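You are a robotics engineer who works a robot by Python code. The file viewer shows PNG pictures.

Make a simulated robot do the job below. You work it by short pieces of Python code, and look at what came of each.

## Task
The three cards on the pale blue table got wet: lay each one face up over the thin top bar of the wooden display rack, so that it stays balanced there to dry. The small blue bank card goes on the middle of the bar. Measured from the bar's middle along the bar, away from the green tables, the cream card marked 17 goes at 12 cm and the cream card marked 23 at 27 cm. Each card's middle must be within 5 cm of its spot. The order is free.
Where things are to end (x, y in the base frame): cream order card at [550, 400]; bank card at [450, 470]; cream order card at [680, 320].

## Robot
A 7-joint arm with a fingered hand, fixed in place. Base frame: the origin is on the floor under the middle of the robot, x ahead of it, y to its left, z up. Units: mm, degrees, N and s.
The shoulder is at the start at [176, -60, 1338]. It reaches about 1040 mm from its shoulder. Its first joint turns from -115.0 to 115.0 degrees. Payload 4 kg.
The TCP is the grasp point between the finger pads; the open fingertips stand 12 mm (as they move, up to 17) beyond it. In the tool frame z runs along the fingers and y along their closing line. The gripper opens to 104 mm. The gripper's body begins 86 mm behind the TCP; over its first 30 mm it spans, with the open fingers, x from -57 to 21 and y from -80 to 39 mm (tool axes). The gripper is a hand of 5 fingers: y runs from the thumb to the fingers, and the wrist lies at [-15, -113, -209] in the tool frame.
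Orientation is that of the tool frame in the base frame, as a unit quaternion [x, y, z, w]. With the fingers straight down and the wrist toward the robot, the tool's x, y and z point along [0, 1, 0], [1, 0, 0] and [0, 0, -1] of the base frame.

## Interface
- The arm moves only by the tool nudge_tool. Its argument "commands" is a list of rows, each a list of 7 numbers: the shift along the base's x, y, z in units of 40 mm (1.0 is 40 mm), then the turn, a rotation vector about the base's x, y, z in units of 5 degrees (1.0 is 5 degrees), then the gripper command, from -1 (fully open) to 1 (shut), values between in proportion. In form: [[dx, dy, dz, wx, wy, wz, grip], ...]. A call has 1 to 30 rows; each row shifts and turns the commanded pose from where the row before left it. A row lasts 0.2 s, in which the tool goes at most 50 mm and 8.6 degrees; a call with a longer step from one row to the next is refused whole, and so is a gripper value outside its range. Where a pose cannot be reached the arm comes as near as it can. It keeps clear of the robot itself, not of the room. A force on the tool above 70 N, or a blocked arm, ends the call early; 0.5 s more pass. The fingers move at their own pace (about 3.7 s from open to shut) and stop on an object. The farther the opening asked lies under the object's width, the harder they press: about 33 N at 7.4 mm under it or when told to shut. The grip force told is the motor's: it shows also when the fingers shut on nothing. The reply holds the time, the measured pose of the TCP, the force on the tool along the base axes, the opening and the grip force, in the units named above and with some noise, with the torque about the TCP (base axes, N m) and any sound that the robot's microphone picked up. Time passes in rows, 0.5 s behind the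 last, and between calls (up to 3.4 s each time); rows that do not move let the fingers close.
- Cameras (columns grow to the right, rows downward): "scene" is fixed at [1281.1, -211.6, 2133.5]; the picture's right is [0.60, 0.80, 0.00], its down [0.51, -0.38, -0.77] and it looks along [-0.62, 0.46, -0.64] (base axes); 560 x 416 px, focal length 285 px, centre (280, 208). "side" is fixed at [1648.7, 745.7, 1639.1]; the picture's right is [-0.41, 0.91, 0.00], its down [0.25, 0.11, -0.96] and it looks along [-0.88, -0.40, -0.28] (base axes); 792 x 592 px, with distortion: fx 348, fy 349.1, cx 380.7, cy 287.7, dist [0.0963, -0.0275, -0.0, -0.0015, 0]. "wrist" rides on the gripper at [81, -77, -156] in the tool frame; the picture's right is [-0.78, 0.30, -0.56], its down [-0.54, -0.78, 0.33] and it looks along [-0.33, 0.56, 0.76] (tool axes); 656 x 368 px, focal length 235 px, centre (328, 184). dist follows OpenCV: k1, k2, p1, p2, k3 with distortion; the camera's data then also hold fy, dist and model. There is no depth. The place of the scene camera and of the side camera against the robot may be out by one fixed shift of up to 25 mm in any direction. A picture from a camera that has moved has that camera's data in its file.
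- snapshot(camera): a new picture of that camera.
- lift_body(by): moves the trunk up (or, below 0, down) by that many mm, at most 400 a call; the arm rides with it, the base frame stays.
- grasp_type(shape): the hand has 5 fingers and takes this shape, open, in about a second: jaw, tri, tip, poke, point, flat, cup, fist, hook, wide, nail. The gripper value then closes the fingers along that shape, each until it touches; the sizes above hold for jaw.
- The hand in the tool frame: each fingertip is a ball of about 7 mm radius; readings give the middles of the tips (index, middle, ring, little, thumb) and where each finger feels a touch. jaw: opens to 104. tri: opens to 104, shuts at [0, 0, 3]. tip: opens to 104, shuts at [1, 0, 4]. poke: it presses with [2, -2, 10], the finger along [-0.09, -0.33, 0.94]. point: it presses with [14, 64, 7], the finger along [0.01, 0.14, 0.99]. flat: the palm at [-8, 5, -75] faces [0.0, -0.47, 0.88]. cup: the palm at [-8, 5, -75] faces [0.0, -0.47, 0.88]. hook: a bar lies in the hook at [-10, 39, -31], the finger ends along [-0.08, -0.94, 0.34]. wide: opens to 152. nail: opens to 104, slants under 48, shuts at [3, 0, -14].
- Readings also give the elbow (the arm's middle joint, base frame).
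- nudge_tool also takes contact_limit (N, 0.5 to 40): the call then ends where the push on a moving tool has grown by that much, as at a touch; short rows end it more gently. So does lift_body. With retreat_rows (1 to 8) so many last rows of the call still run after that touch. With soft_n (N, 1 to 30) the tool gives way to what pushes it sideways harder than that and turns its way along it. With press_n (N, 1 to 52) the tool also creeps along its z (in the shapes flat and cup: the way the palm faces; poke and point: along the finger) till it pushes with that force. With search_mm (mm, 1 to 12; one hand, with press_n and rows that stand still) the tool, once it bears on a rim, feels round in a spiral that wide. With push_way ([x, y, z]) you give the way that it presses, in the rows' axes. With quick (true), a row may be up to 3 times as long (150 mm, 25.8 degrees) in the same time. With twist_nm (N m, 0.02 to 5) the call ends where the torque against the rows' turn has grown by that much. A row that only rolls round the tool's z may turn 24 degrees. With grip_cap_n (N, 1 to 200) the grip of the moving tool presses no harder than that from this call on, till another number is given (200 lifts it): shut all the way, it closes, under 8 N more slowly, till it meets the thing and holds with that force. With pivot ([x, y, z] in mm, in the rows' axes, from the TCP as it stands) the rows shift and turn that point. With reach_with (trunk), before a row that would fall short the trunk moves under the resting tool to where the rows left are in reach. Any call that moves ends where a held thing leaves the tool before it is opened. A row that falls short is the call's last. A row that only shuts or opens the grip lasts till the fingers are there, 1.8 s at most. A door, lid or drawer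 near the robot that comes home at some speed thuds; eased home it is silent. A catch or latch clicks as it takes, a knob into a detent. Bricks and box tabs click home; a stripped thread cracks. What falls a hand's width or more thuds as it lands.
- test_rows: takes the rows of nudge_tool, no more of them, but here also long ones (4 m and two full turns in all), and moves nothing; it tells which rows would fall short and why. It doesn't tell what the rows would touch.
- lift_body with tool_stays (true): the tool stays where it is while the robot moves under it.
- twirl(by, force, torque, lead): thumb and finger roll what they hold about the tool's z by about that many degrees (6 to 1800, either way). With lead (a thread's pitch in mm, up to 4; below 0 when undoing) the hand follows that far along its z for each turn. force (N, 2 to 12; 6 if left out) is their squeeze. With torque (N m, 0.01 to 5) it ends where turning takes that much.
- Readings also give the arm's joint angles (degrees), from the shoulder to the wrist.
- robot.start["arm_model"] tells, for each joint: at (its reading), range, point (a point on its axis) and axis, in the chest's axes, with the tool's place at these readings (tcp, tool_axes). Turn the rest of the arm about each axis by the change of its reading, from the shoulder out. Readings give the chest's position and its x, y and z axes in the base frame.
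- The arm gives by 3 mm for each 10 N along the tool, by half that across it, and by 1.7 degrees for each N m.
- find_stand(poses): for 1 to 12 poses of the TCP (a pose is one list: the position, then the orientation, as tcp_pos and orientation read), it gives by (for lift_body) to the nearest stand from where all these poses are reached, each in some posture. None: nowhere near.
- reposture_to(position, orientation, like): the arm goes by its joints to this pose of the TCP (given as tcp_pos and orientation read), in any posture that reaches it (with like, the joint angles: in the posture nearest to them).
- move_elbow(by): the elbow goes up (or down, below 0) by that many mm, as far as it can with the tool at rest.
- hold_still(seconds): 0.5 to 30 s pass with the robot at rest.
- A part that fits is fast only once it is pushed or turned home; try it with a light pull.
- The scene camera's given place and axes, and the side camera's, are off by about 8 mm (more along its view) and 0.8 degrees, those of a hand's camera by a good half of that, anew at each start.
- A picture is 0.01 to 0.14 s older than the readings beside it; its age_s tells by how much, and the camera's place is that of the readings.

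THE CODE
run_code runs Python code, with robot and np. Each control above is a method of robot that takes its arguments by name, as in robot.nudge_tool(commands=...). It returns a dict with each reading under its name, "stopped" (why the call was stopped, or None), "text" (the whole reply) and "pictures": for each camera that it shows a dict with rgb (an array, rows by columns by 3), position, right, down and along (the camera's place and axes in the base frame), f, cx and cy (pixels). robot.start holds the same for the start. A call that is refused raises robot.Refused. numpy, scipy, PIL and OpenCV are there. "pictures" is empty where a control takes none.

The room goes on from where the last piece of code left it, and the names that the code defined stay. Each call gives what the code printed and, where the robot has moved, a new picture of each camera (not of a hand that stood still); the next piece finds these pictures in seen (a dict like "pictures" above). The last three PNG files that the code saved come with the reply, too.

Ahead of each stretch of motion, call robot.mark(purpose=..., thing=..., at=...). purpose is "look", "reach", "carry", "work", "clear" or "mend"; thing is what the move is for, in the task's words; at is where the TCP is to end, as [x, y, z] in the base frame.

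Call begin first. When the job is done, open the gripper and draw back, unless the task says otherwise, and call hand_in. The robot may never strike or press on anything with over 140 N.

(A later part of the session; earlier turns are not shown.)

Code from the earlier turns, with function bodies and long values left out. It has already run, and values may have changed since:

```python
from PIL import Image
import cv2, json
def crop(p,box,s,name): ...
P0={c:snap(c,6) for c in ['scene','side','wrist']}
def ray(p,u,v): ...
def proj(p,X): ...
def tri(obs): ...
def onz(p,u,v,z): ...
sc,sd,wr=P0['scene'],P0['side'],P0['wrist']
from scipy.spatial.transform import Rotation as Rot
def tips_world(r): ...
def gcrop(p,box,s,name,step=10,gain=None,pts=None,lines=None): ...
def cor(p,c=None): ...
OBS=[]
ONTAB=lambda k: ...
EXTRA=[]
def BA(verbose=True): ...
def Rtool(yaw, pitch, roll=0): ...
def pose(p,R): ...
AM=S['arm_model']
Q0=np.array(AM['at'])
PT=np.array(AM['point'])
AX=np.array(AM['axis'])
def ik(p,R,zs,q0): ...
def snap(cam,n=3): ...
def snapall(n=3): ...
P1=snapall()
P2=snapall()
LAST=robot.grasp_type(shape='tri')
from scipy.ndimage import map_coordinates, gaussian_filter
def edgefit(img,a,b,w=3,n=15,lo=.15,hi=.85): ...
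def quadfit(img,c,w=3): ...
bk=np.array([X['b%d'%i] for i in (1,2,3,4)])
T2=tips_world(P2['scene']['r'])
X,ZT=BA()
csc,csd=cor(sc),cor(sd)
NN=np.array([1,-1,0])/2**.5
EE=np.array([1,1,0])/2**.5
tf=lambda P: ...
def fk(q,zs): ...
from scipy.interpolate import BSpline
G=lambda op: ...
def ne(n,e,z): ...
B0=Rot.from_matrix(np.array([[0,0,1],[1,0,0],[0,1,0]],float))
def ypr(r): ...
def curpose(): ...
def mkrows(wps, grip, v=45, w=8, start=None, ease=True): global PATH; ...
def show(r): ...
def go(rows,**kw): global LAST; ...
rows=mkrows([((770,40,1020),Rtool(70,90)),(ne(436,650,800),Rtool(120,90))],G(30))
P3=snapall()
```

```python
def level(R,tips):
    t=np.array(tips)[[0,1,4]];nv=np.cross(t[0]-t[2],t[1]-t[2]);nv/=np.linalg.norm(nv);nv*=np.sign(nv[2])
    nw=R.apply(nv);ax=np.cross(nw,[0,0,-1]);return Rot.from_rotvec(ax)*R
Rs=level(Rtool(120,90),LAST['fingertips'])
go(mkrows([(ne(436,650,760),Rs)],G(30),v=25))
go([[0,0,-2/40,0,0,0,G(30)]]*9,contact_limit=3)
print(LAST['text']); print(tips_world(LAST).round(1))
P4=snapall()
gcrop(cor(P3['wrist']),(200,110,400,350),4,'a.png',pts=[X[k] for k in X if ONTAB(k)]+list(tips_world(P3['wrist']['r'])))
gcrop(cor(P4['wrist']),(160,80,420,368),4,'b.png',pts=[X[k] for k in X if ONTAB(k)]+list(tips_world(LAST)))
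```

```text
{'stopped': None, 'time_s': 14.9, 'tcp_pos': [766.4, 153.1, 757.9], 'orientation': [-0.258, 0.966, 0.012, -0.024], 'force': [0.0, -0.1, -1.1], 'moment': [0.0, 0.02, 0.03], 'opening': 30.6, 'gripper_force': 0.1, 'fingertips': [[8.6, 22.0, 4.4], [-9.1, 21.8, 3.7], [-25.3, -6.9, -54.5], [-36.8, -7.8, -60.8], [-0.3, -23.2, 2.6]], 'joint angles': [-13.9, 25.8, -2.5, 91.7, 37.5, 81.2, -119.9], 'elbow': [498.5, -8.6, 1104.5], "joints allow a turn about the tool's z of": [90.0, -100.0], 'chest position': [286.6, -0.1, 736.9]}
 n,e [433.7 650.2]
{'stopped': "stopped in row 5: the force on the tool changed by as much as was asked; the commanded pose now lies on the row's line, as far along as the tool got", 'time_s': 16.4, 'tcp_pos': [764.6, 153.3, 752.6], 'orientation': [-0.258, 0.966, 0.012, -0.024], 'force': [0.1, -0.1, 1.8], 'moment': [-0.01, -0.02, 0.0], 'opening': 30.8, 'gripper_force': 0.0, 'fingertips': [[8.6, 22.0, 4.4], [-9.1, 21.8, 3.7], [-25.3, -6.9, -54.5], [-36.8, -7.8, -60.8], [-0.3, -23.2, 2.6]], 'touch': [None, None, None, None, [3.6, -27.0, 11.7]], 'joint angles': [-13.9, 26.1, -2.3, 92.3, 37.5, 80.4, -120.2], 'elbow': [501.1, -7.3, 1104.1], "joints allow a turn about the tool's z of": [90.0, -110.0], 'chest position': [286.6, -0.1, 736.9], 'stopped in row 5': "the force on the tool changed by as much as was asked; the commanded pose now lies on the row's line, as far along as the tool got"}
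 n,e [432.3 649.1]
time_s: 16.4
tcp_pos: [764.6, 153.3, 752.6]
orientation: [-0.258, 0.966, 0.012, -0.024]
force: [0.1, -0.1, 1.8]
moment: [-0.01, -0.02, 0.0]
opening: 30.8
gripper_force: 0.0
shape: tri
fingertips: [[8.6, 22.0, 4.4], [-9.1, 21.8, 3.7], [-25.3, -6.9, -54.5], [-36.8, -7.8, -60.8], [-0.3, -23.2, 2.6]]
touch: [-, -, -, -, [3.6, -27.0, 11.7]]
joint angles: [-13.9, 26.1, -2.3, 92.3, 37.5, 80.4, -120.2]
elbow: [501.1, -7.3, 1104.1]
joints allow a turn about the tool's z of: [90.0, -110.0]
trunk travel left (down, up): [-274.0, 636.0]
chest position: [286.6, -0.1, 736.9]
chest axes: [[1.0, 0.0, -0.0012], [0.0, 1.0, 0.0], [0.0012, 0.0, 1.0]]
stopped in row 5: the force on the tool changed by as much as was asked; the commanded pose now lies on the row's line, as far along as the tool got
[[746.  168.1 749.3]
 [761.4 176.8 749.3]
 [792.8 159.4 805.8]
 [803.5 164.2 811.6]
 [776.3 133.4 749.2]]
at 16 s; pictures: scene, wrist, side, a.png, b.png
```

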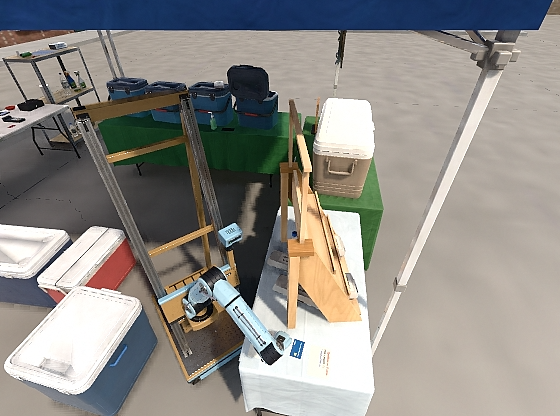

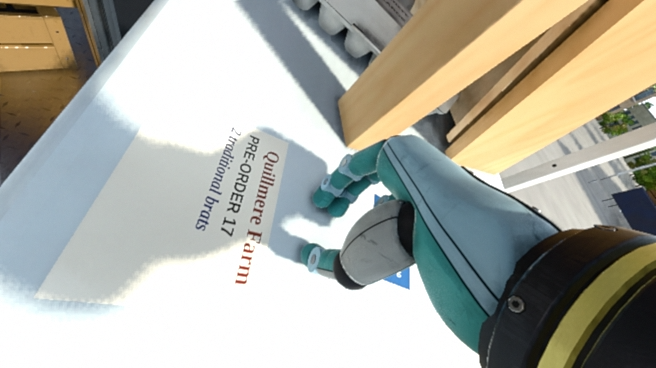

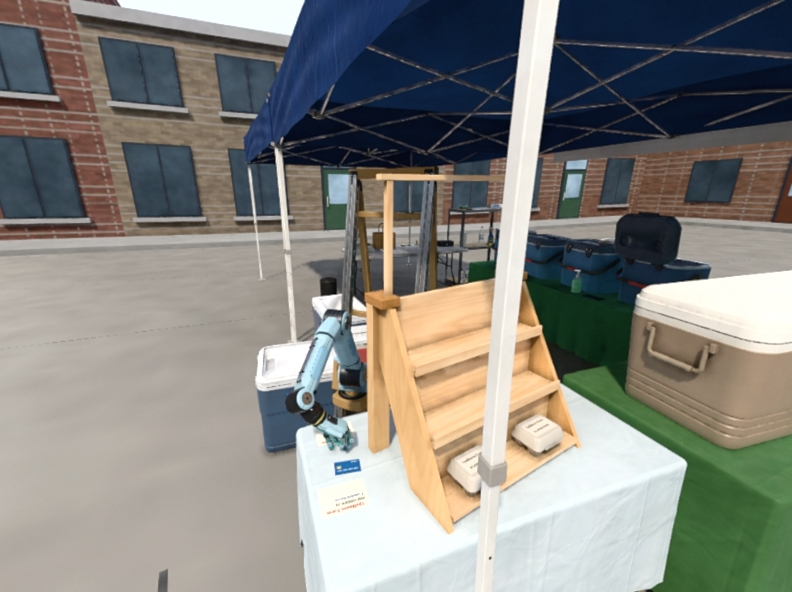

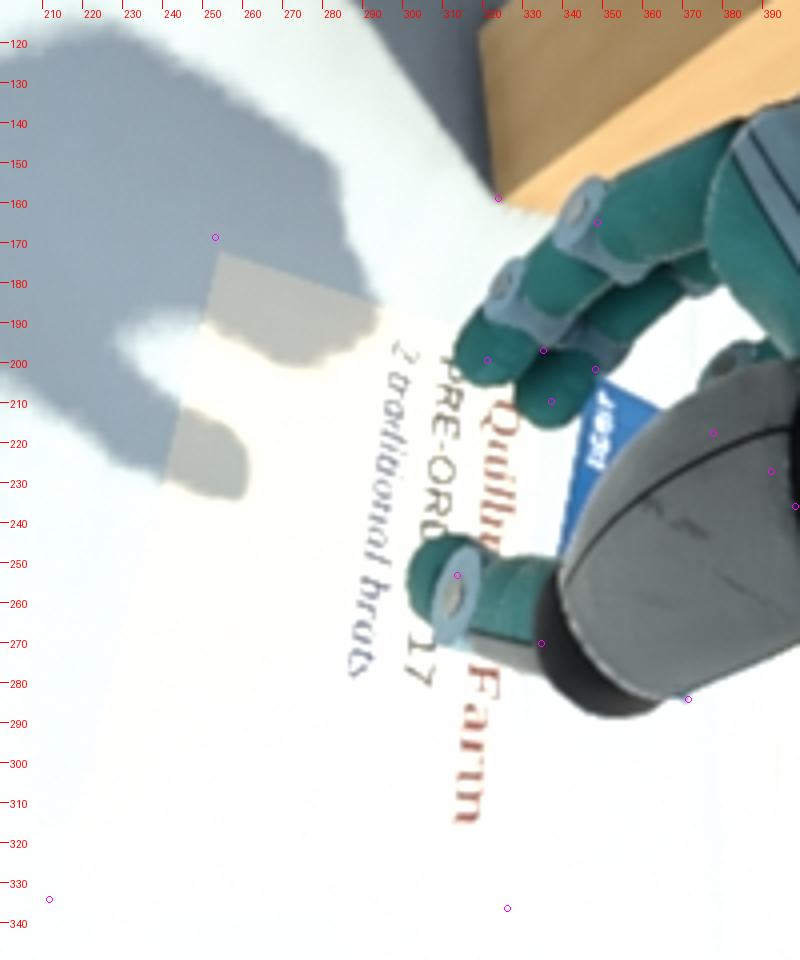

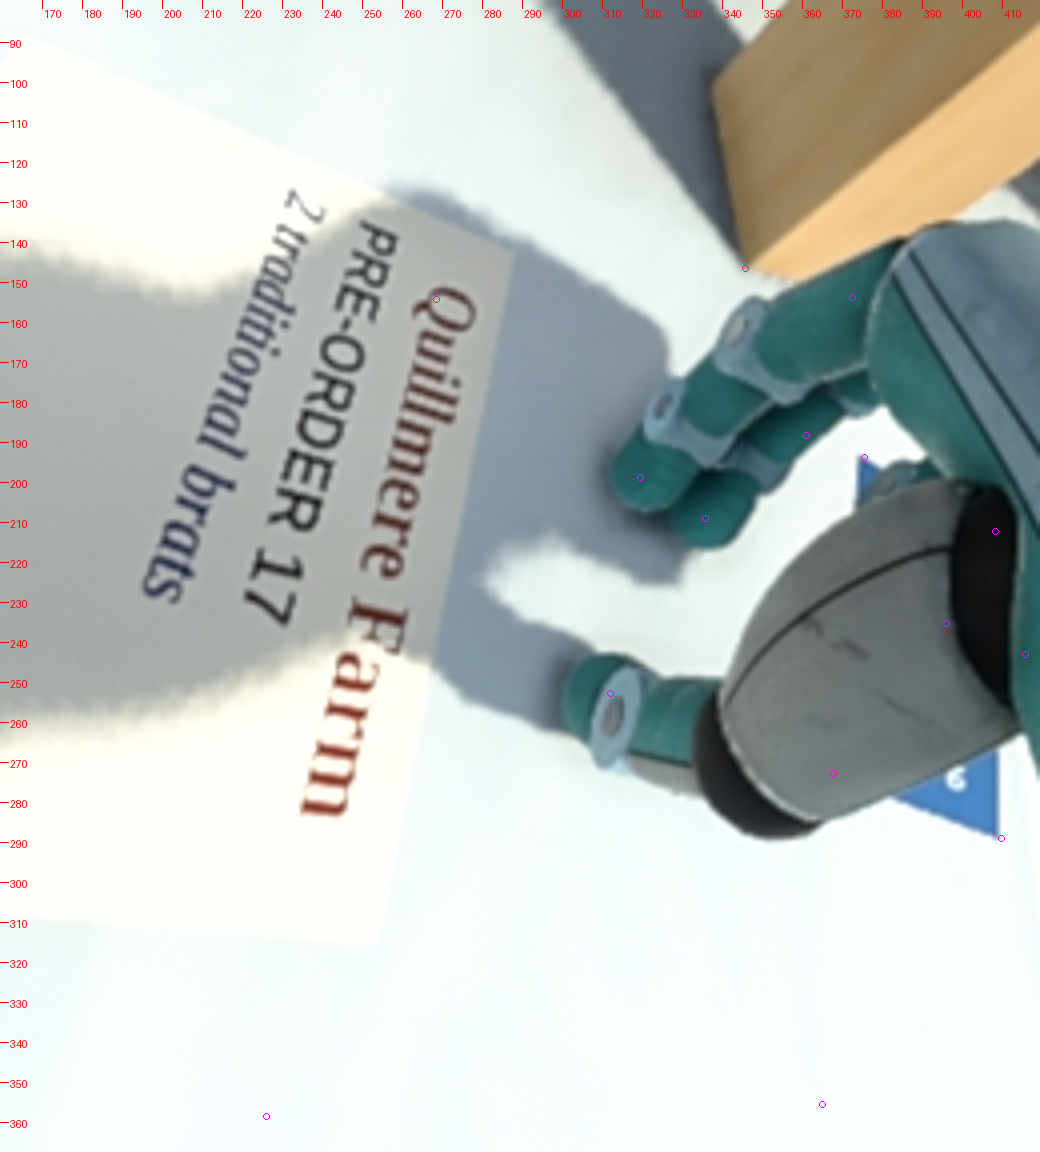

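```python
w3,w4=P3['wrist'],P4['wrist']
OBS+= [(w3,'A2',(254.3,171.8),1),(w3,'b2',(349,202.8),1),(w3,'leg1',(323.7,159.6),1),(w4,'leg1',(346,146.5),1),(w4,'b2',(374,193),1),(w4,'b4',(409.3,289),1)]
for w in (w3,w4):
    t=tips_world(w['r'])
    OBS+=[(w,t[0],(320.8,198.3),1.5),(w,t[1],(336.5,208),1.5),(w,t[4],(311.5,253),1.5)]
EXTRA.append(lambda X,zt:[(zt-740)/1.0])
X,ZT=BA()
csc,csd=cor(sc),cor(sd)
P4=snapall(5)
gcrop(cor(P4['wrist']),(0,0,340,368),3,'a.png',step=20,gain=(120,255))
yl=P4['wrist']['f32'][...,0]-P4['wrist']['f32'][...,2]
Image.fromarray(np.clip(yl*12+128,0,255).astype(np.uint8)).resize((1312,736)).save('b.png')
gcrop(cor(P4['scene']),(230,310,350,400),8,'c.png',gain=(150,255),pts=[X[k] for k in X if ONTAB(k)])
```

```text
cost 66.01731374654071 136 zt 739.9 0.8
scene [ 11.58 -10.63  -5.26   0.73  -0.39  -0.25]
side [ 15.07 -12.72  -2.66   0.09  -0.31   0.12]
wrist [-0.33  3.79 -0.18  0.47  0.73  0.36]
A1 [791.1  56.  740.1] [1.9 1.8 0.9]
A2 [692.5 155.9 740. ] [1.  1.1 0.9]
A3 [762.5 229.3 739.8] [1.9 1.8 0.9]
A4 [864.  127.5 739.9] [1.7 1.9 0.9]
B1 [937.5 183.1 740. ] [1.6 1.9 0.9]
B2 [843.1 288.6 740. ] [1.8 1.8 0.9]
B3 [919.2 355.5 739.9] [1.8 1.9 0.9]
B4 [1013.9  251.6  739.9] [1.5 2.  0.9]
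b1 [825.3 173.6 740.1] [1.2 1.3 0.9]
b2 [776.6 243.3 740.1] [0.9 1.1 0.9]
b3 [818.9 273.9 739.9] [1.3 1.3 0.9]
b4 [869.2 205.6 739.8] [1.  1.3 0.9]
bar1 [ 720.7  288.1 1671.1] [1.4 1.3 1.3]
bar1b [ 720.5  288.2 1656.7] [1.4 1.3 1.4]
bar2 [ 734.5  308.5 1671.1] [1.6 1.4 1.3]
leg1 [715.  247.3 739.8] [0.9 1.1 0.9]
leg2 [738.2 280.6 740. ] [2.  1.8 0.9]
at 16 s; pictures: a.png, b.png, c.png
```

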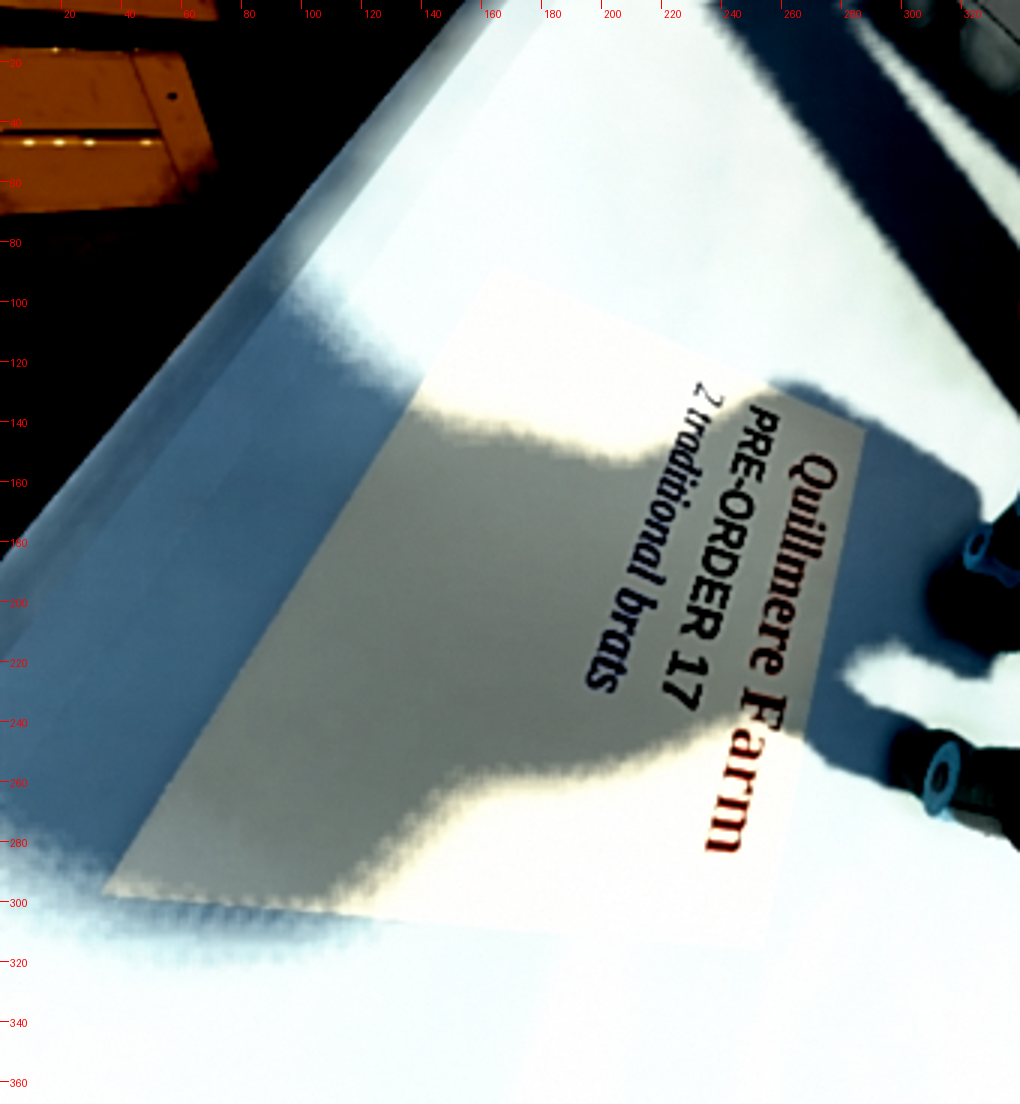

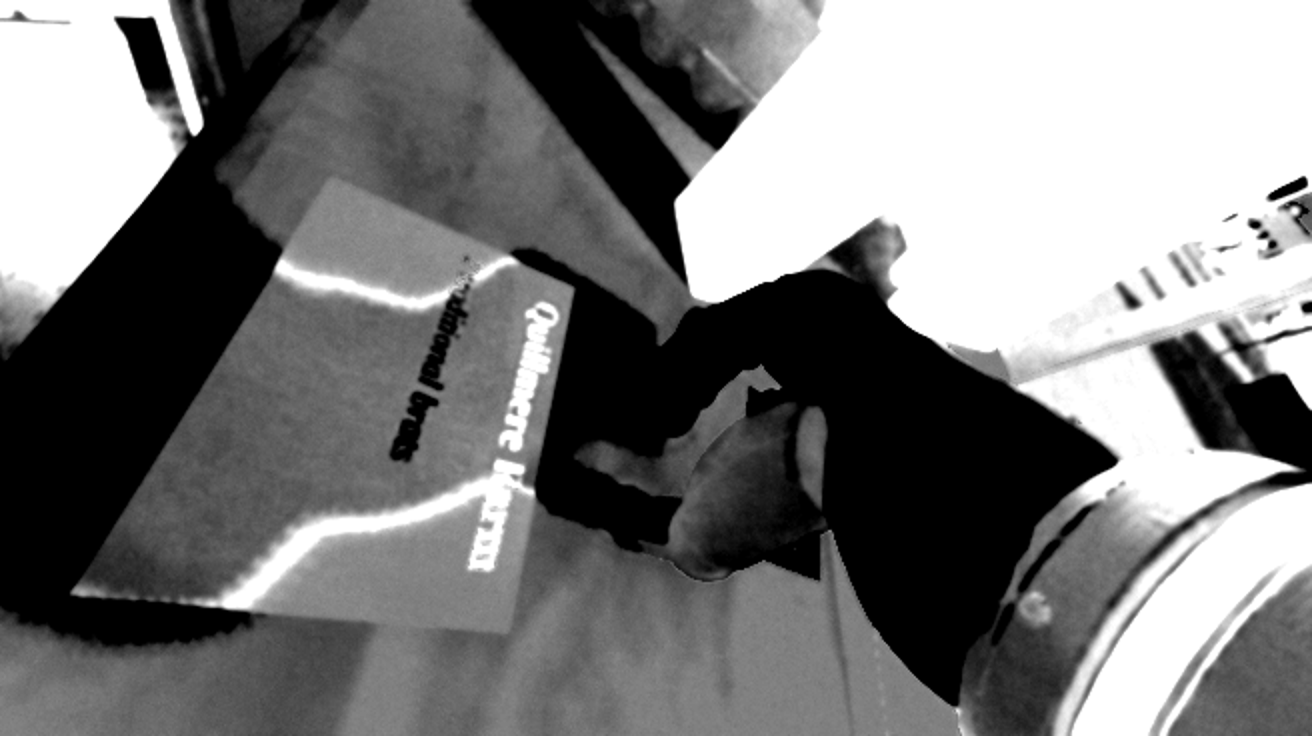

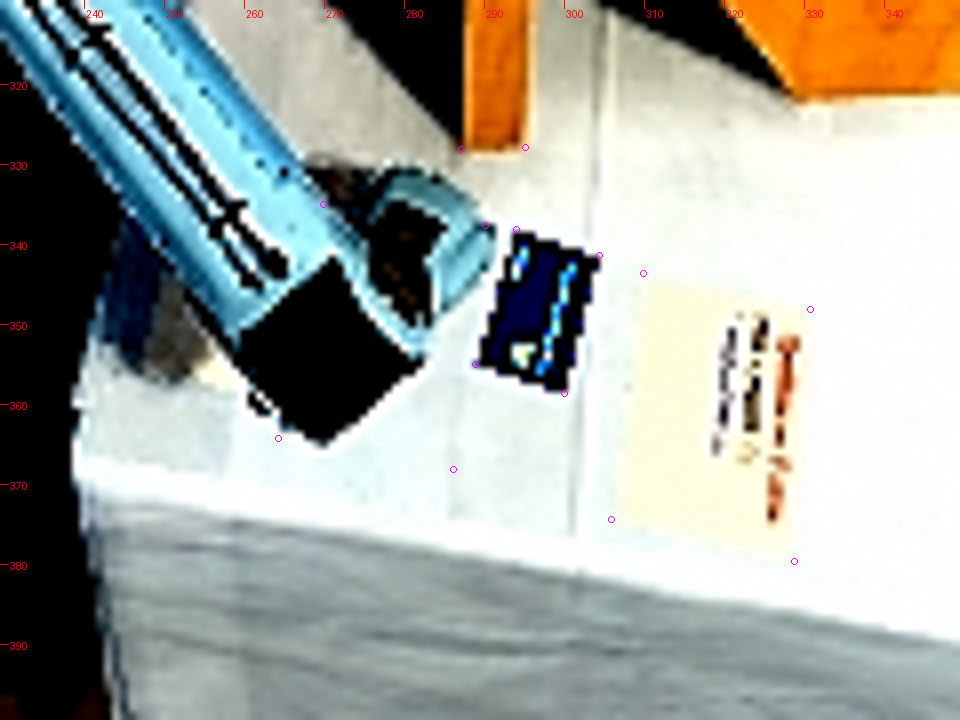

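```python
cw=cor(P4['wrist'])
def cardinfo(c):
    c=np.array(c); ax=c[1]+c[2]-c[0]-c[3]
    print('corners ne',tf(c).tolist(),'mid',c.mean(0).round(1),tf(c.mean(0)),'sides',np.linalg.norm(c-np.roll(c,-1,0),axis=1).round(1),'yaw',np.degrees(np.arctan2(ax[1],ax[0])).round(1))
    return c
cA=cardinfo([onz(cw,u,v,740.5) for u,v in[(33,297),(165.5,87.5),(288,143),(254,315.5)]])
print('long edge',tf([onz(cw,u,v,740) for u,v in[(0,186),(153,0),(0,220),(170,0),(186,0)]]))
print(P4['wrist']['r']['time_s'])
```

```text
corners ne [[495.0, 509.8], [353.6, 513.4], [357.9, 613.8], [498.0, 610.4]] mid [698.6  96.  740.5] [426.1 561.9] sides [141.4 100.4 140.2 100.6] yaw 133.6
long edge [[449.6 477.1]
 [269.1 475.9]
 [464.9 484.7]
 [257.3 484.6]
 [245.1 493.7]]
16.4
at 16 s; pictures: none, as the robot has not moved
```

```python
CMD=None
def curpose():
    if CMD is not None: return CMD
    return np.array(LAST['tcp_pos'],float),Rot.from_quat(LAST['orientation'])
def show(r):
    print('t',r['time_s'],'stop',r['stopped'],'| tcp',r['tcp_pos'],'ne',tf(r['tcp_pos']),'q',r['orientation'],'| F',r['force'],'M',r['moment'],'open',r['opening'],'gf',r['gripper_force'],'touch',r.get('touch'),'\n   tips',[r['fingertips'][i] for i in(0,1,4)],'J',r['joint angles'],'elbow',r['elbow'],{k:r[k] for k in r if 'sound' in k or 'hear' in k})
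def go(rows,**kw):
    global LAST,CMD
    p,R=curpose();p=p.copy()
    for i in range(0,len(rows),30):
        LAST=robot.nudge_tool(commands=rows[i:i+30],**kw)
        if LAST['stopped']: break
    for r in rows: p=p+np.array(r[:3])*40;R=Rot.from_rotvec(np.radians(np.array(r[3:6])*5))*R
    CMD=None if (LAST['stopped'] or 'press_n' in kw or np.linalg.norm(p-LAST['tcp_pos'])>5) else (p,R)
    show(LAST); return LAST
fl=lambda p:[round(float(v),1) for v in p]
Rs=Rtool(122,90)*Rot.from_euler('y',1.5,degrees=True)
robot.mark(purpose='mend',thing='cream card marked 17',at=fl(ne(420,562,753)))
go(mkrows([(ne(432,645,778),Rs),(ne(420,562,778),Rs),(ne(420,562,758),Rs)],G(30),v=25))
P5=snapall(2)
gcrop(cor(P5['wrist']),(160,80,460,368),3,'a.png',step=20,pts=cA)
```

```text
t 18.1 stop None | tcp [696.4, 100.5, 759.7] ne [421.4 563.5] q [-0.276, 0.961, -0.003, -0.013] | F [-0.5, -1.0, -0.1] M [0.0, -0.02, -0.01] open 30.0 gf 0.1 touch None 
   tips [[8.6, 22.0, 4.4], [-9.1, 21.8, 3.7], [0.5, -22.2, 2.7]] J [-11.1, 15.7, -2.7, 106.4, 34.4, 78.4, -126.6] elbow [434.2, -32.9, 1139.7] {}
at 18 s; pictures: scene, wrist, side, a.png
```

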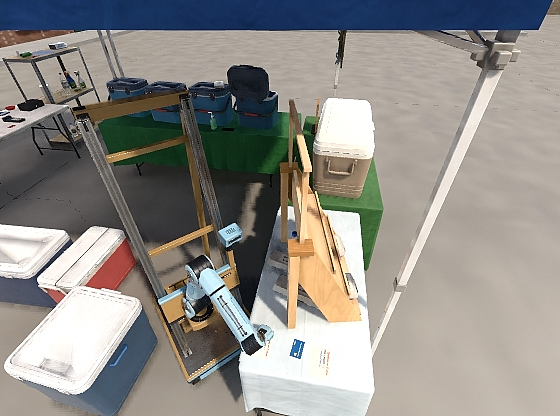

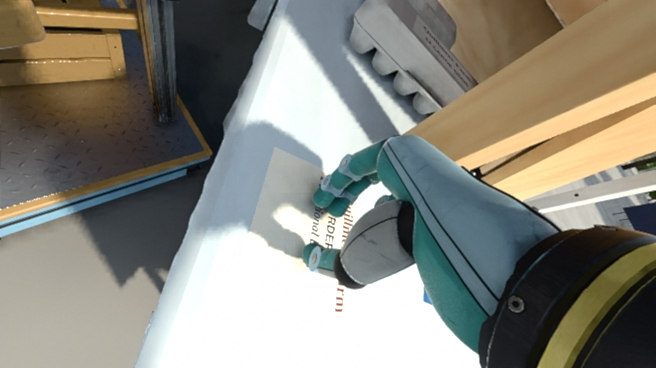

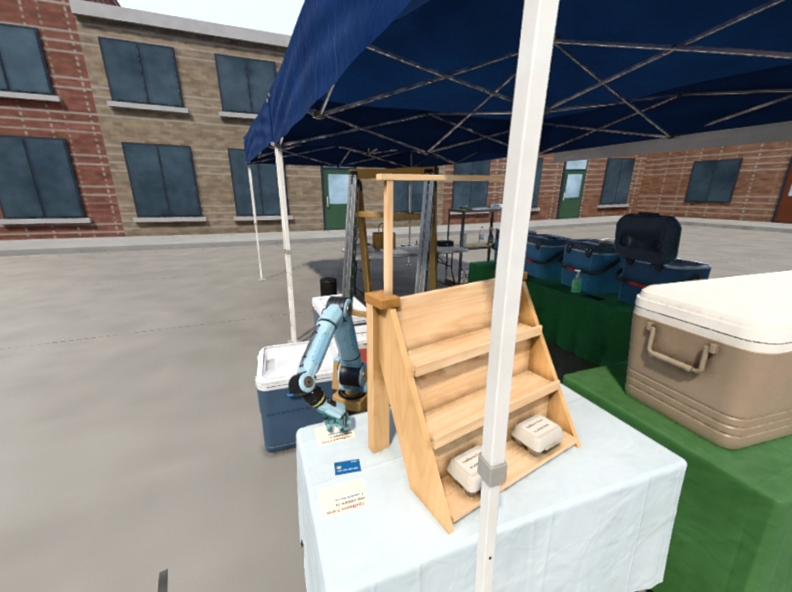

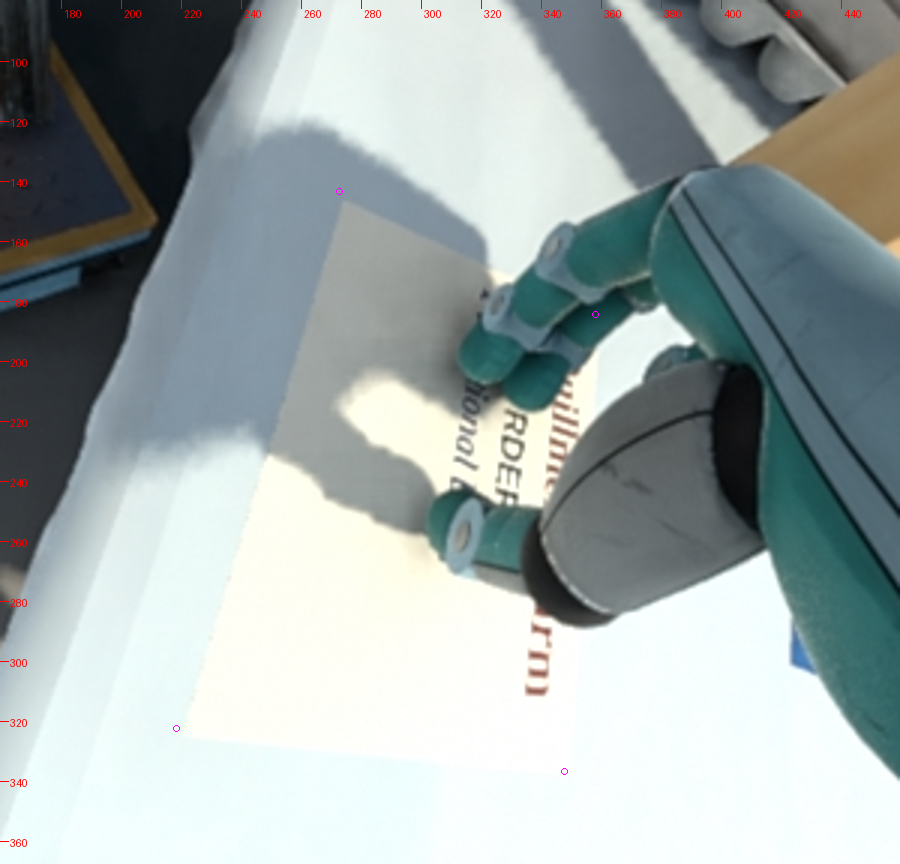

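```python
robot.mark(purpose='work',thing='cream card marked 17',at=fl(ne(523,590,752)))
go([[0,0,-2/40,0,0,0,G(30)]]*7,contact_limit=4)
p,R=curpose()
go(mkrows([(p+ne(55,15,0),R)],G(30),v=12),press_n=5,push_way=[0,0,-1])
P6=snapall(3)
def ycrop(p,box,s,name,k=12,**kw):
    q=cor(p); y=p['f32'][...,0]-p['f32'][...,2]; q['f32']=np.repeat(np.clip(y*k+128,0,255)[...,None],3,2); gcrop(q,box,s,name,**kw)
d=np.array(LAST['tcp_pos'])-p; d[2]=0
ycrop(P6['wrist'],(100,80,460,368),3,'a.png',step=20,pts=cA+d)
```

```text
t 19.8 stop stopped in row 6: the force on the tool changed by as much as was asked; the commanded pose now lies on the row's line, as far along as the tool got | tcp [696.2, 101.3, 752.0] ne [420.7 563.9] q [-0.276, 0.961, -0.003, -0.013] | F [0.7, -0.5, 1.6] M [0.04, 0.02, 0.01] open 30.9 gf 0.0 touch [None, [-13.3, 18.9, 11.7], None, None, None] 
   tips [[8.6, 22.0, 4.4], [-8.8, 20.5, 3.9], [0.4, -22.8, 3.2]] J [-11.0, 16.2, -2.6, 107.0, 34.5, 77.6, -127.1] elbow [438.6, -32.4, 1137.7] {}
t 21.6 stop None | tcp [745.2, 72.6, 752.3] ne [475.6 578.3] q [-0.278, 0.96, -0.002, -0.012] | F [-1.7, 0.5, 6.1] M [0.18, 0.05, 0.01] open 31.7 gf 0.1 touch [None, [-12.9, 21.5, 12.0], None, None, None] 
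   tips [[8.6, 22.0, 4.4], [-8.9, 23.7, 3.8], [-0.2, -24.5, 3.7]] J [-7.6, 21.8, -3.4, 98.6, 33.3, 82.0, -128.9] elbow [476.7, -35.7, 1119.9] {}
at 22 s; pictures: scene, wrist, side, a.png
```

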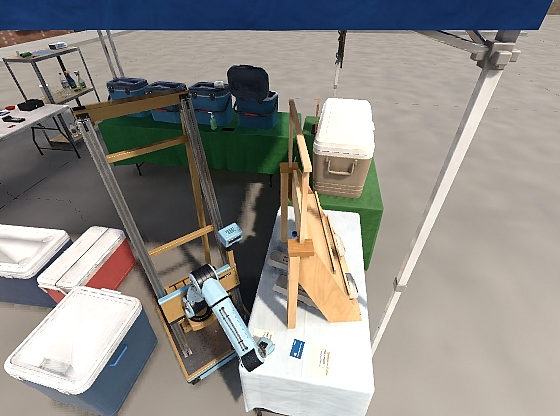

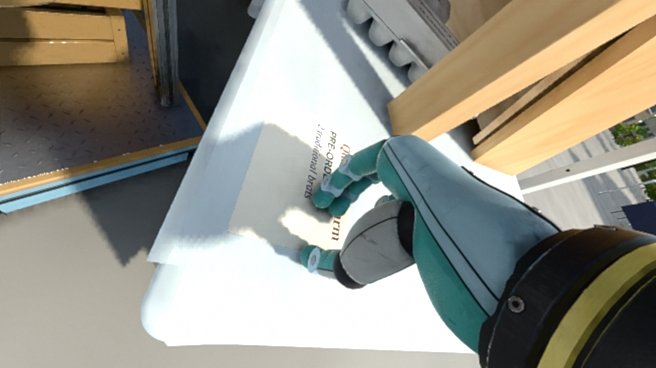

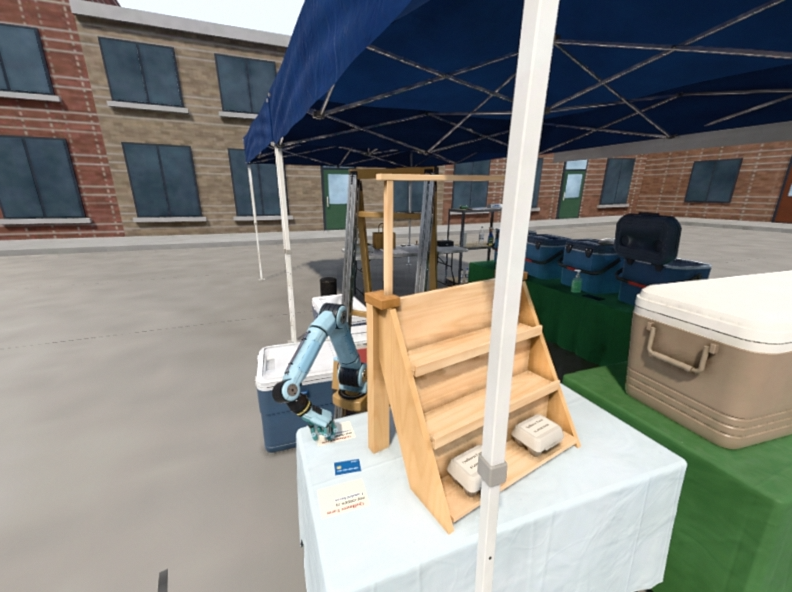

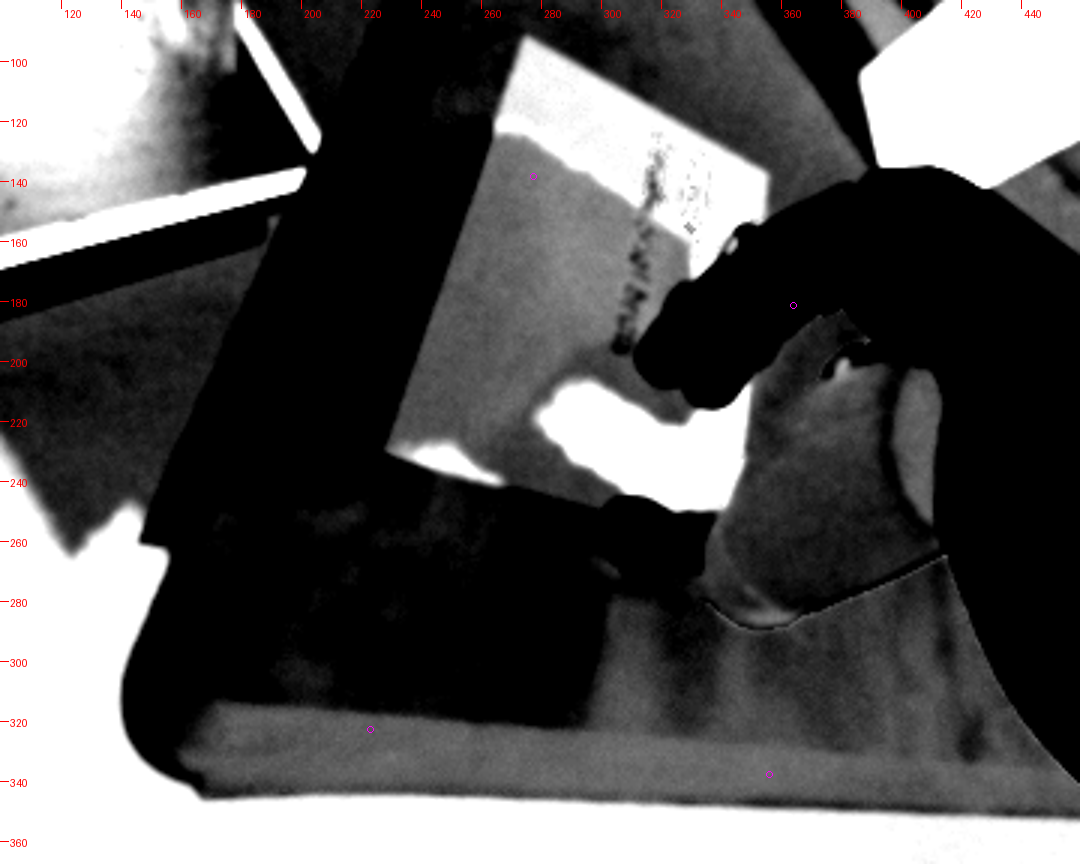

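```python
cw=cor(P6['wrist'])
c=[onz(cw,u,v,740.5) for u,v in[(228,229.5),(274,91),(355.7,137)]]; c.append(c[0]+c[2]-c[1]); cA=cardinfo(c)
print('end edge',tf([onz(cw,u,v,740) for u,v in[(200,344),(300,345.5),(450,351),(200,315),(290,322.5)]]))
robot.mark(purpose='mend',thing='cream card marked 17',at=fl(ne(525,545,770)))
Rs=Rtool(125,90)
go(mkrows([(ne(478,577,772),Rs),(ne(525,545,772),Rs)],G(30),v=25))
LAST=robot.grasp_type(shape='flat'); print(LAST['text'])
print(tf(tips_world(LAST)),tips_world(LAST)[:,2])
```

```text
corners ne [[496.5, 511.1], [357.8, 513.1], [359.4, 614.1], [498.2, 612.1]] mid [700.4  95.2 740.5] [428.  562.6] sides [138.8 101.  138.8 101. ] yaw 134.2
end edge [[560.8 515.3]
 [559.6 577.5]
 [559.  744. ]
 [547.1 510.7]
 [546.9 567.5]]
t 22.9 stop None | tcp [758.7, 14.8, 769.3] ne [526.  546.9] q [-0.3, 0.954, -0.002, -0.002] | F [1.2, 0.1, -0.4] M [0.0, -0.03, -0.02] open 29.9 gf 0.1 touch None 
   tips [[8.6, 22.0, 4.4], [-9.0, 22.4, 4.1], [-0.3, -23.3, 2.7]] J [-2.5, 22.0, -4.4, 95.4, 30.3, 87.6, -134.9] elbow [485.0, -54.3, 1116.9] {}
time_s: 23.8
tcp_pos: [758.6, 14.9, 769.3]
orientation: [-0.3, 0.954, -0.002, -0.002]
force: [-0.9, 0.1, 0.7]
moment: [-0.01, 0.0, -0.03]
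opening: 96.0
gripper_force: 0.0
shape: flat
fingertips: [[11.3, 93.5, -21.3], [-11.3, 102.5, -14.9], [-31.6, 91.5, -17.3], [-54.5, 66.3, -27.0], [45.3, 52.8, -45.0]]
joint angles: [-2.6, 22.0, -4.4, 95.4, 30.2, 87.6, -134.8]
elbow: [485.0, -54.3, 1116.9]
trunk travel left (down, up): [-274.0, 636.0]
chest position: [286.6, -0.2, 736.9]
chest axes: [[1.0, 0.0, -0.0012], [0.0, 1.0, 0.0002], [0.0012, -0.0002, 1.0]]
[[431.8 552.3]
 [426.9 576.1]
 [441.3 594.2]
 [470.1 612.4]
 [465.9 511.8]] [790.41176734 783.8749811  786.20190296 795.85281065 814.38836904]
at 24 s; pictures: scene, wrist, side
```

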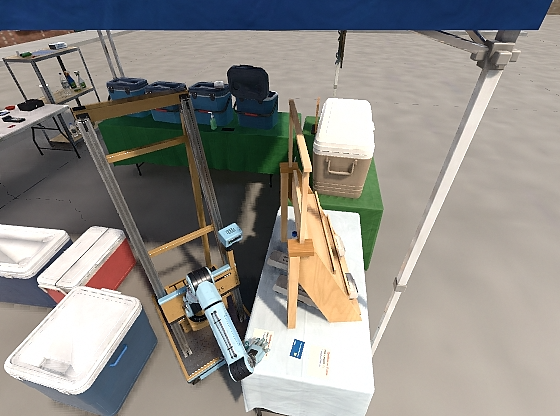

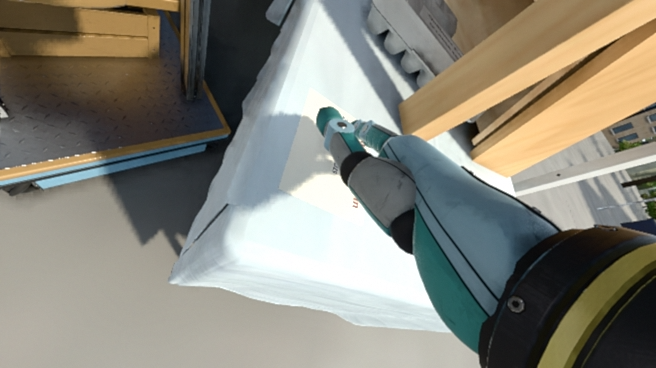

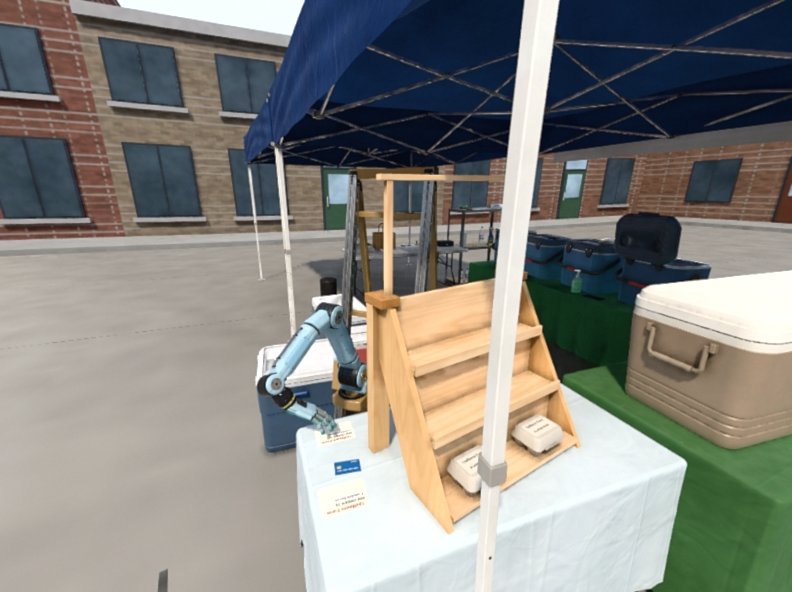

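```python
MT=np.array([-21.5,97,-16.1]); FLAT=np.array(LAST['fingertips'])
Rf=Rtool(125,78)
tcp_for=lambda P,R,t=MT: np.array(P)-R.apply(t)
print((Rf.apply(FLAT)-Rf.apply(MT))[:,2].round(1))
robot.mark(purpose='reach',thing='cream card marked 17',at=fl(tcp_for(ne(424,565,748),Rf)))
go(mkrows([(tcp_for(ne(424,565,757),Rf),Rf)],-1,v=20,w=5))
go([[0,0,-2/40,0,0,0,-1]]*9,contact_limit=3)
print(tips_world(LAST).round(1))
robot.mark(purpose='work',thing='cream card marked 17',at=fl(tcp_for(ne(526,595,748),Rf)))
p,R=curpose()
go(mkrows([(p+ne(40,12,0),R)],-1,v=10),press_n=4,push_way=[0,0,-1])
print(tips_world(LAST).round(1))
P7=snapall(3)
d=np.array(LAST['tcp_pos'])-p; d[2]=0
ycrop(P7['wrist'],(150,30,460,330),3,'a.png',k=5,step=20,pts=cA+d)
```

```text
[ 4.4 -0.   0.   4.3 19.1]
t 25.1 stop None | tcp [734.5, 12.4, 718.9] ne [510.6 528.1] q [-0.299, 0.949, 0.097, -0.034] | F [-0.1, 0.1, 0.6] M [0.02, -0.01, 0.0] open 96.0 gf 0.1 touch None 
   tips [[11.1, 96.1, -24.1], [-11.4, 101.0, -13.3], [40.7, 56.9, -47.0]] J [2.5, 27.0, -2.8, 100.6, 36.0, 89.5, -143.0] elbow [514.1, -71.2, 1099.7] {}
t 27.8 stop stopped in row 9: the force on the tool changed by as much as was asked; the commanded pose now lies on the row's line, as far along as the tool got | tcp [734.4, 12.5, 703.5] ne [510.5 528.1] q [-0.299, 0.949, 0.099, -0.034] | F [0.6, -0.3, 2.1] M [0.18, 0.1, 0.03] open 96.0 gf 0.1 touch [None, [-10.9, 105.3, -15.9], [-32.9, 96.3, -18.9], None, None] 
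   tips [[10.8, 96.3, -25.2], [-11.1, 106.5, -22.6], [40.8, 55.7, -45.6]] J [2.7, 28.2, -2.4, 101.3, 36.2, 87.9, -144.0] elbow [521.2, -72.6, 1092.1] {}
[[674.7  79.3 748.2]
 [686.6 100.5 747.7]
 [709.4 106.3 748.2]
 [740.8  98.5 754.1]
 [675.4  26.1 759.9]]
t 29.6 stop None | tcp [770.8, -6.3, 702.7] ne [549.5 540.6] q [-0.299, 0.948, 0.102, -0.035] | F [-1.0, 0.1, 3.6] M [0.32, 0.16, 0.13] open 96.0 gf 0.0 touch [None, [-10.2, 105.6, -15.7], [-34.1, 96.1, -17.8], None, None] 
   tips [[12.0, 97.7, -28.2], [-10.2, 107.2, -20.8], [40.8, 55.7, -45.6]] J [4.6, 32.7, -2.3, 93.5, 35.4, 91.8, -143.4] elbow [547.8, -80.5, 1071.8] {}
[[709.9  60.1 751.3]
 [721.8  81.8 745.9]
 [745.6  86.9 746.9]
 [777.3  79.4 753.7]
 [712.    7.  759.4]]
at 30 s; pictures: scene, wrist, side, a.png
```

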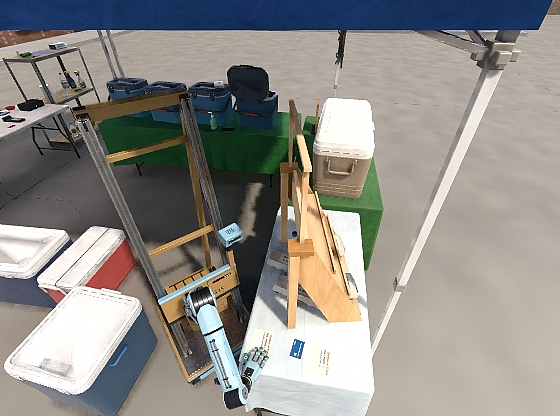

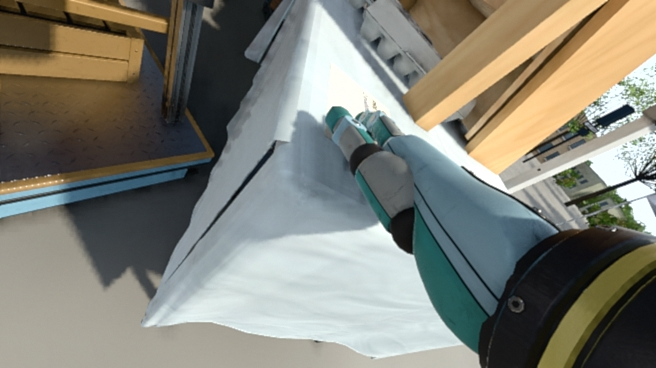

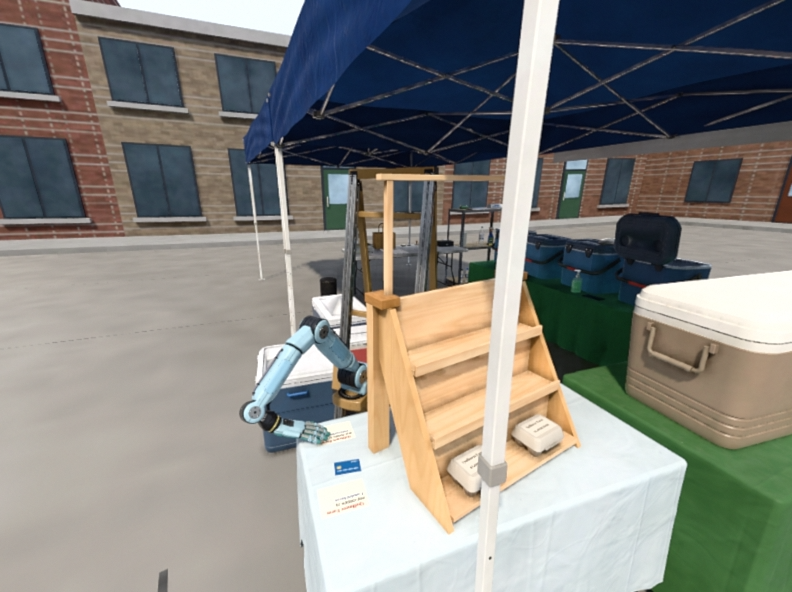

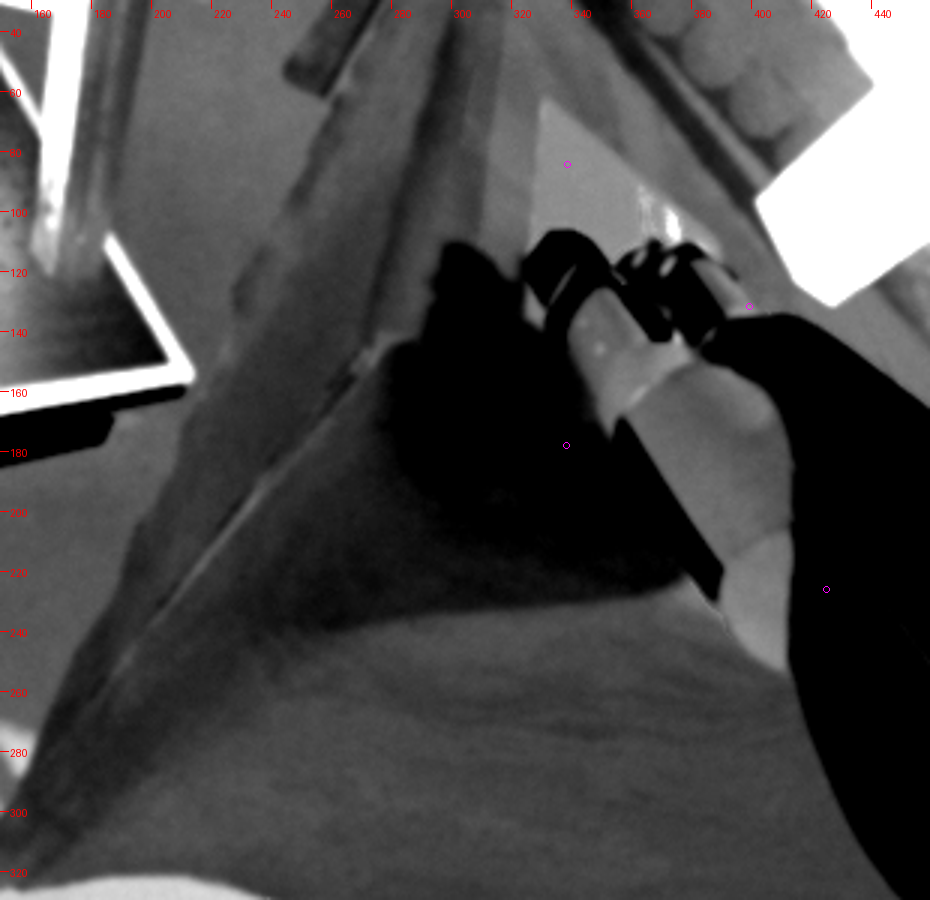

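```python
LAST=robot.hold_still(seconds=0.8); show(LAST)
cw=cor(P7['wrist']); print(tf([onz(cw,u,v,740.5) for u,v in[(330,61),(326.5,105),(390,112)]]))
ycrop(P7['scene'],(230,310,350,400),8,'a.png',k=5,pts=cA)
gcrop(cor(P7['side']),(260,400,380,480),9,'b.png',pts=cA)
gcrop(cor(P6['wrist']),(285,170,365,285),9,'c.png')
```

```text
t 30.4 stop None | tcp [770.8, -6.4, 703.0] ne [549.6 540.5] q [-0.299, 0.948, 0.102, -0.035] | F [-1.9, 0.0, 4.5] M [0.34, 0.11, 0.12] open 0.0 gf 0.1 touch [None, [-10.7, 105.4, -15.4], None, None, None] 
   tips [[11.7, 97.0, -25.4], [-11.6, 106.5, -20.3], [40.8, 55.7, -45.6]] J [4.6, 32.7, -2.3, 93.5, 35.4, 91.8, -143.4] elbow [545.3, -82.2, 1077.1] {}
[[355.8 512.9]
 [453.8 510.5]
 [362.8 617. ]]
at 30 s; pictures: scene, wrist, side, a.png, b.png, c.png
```

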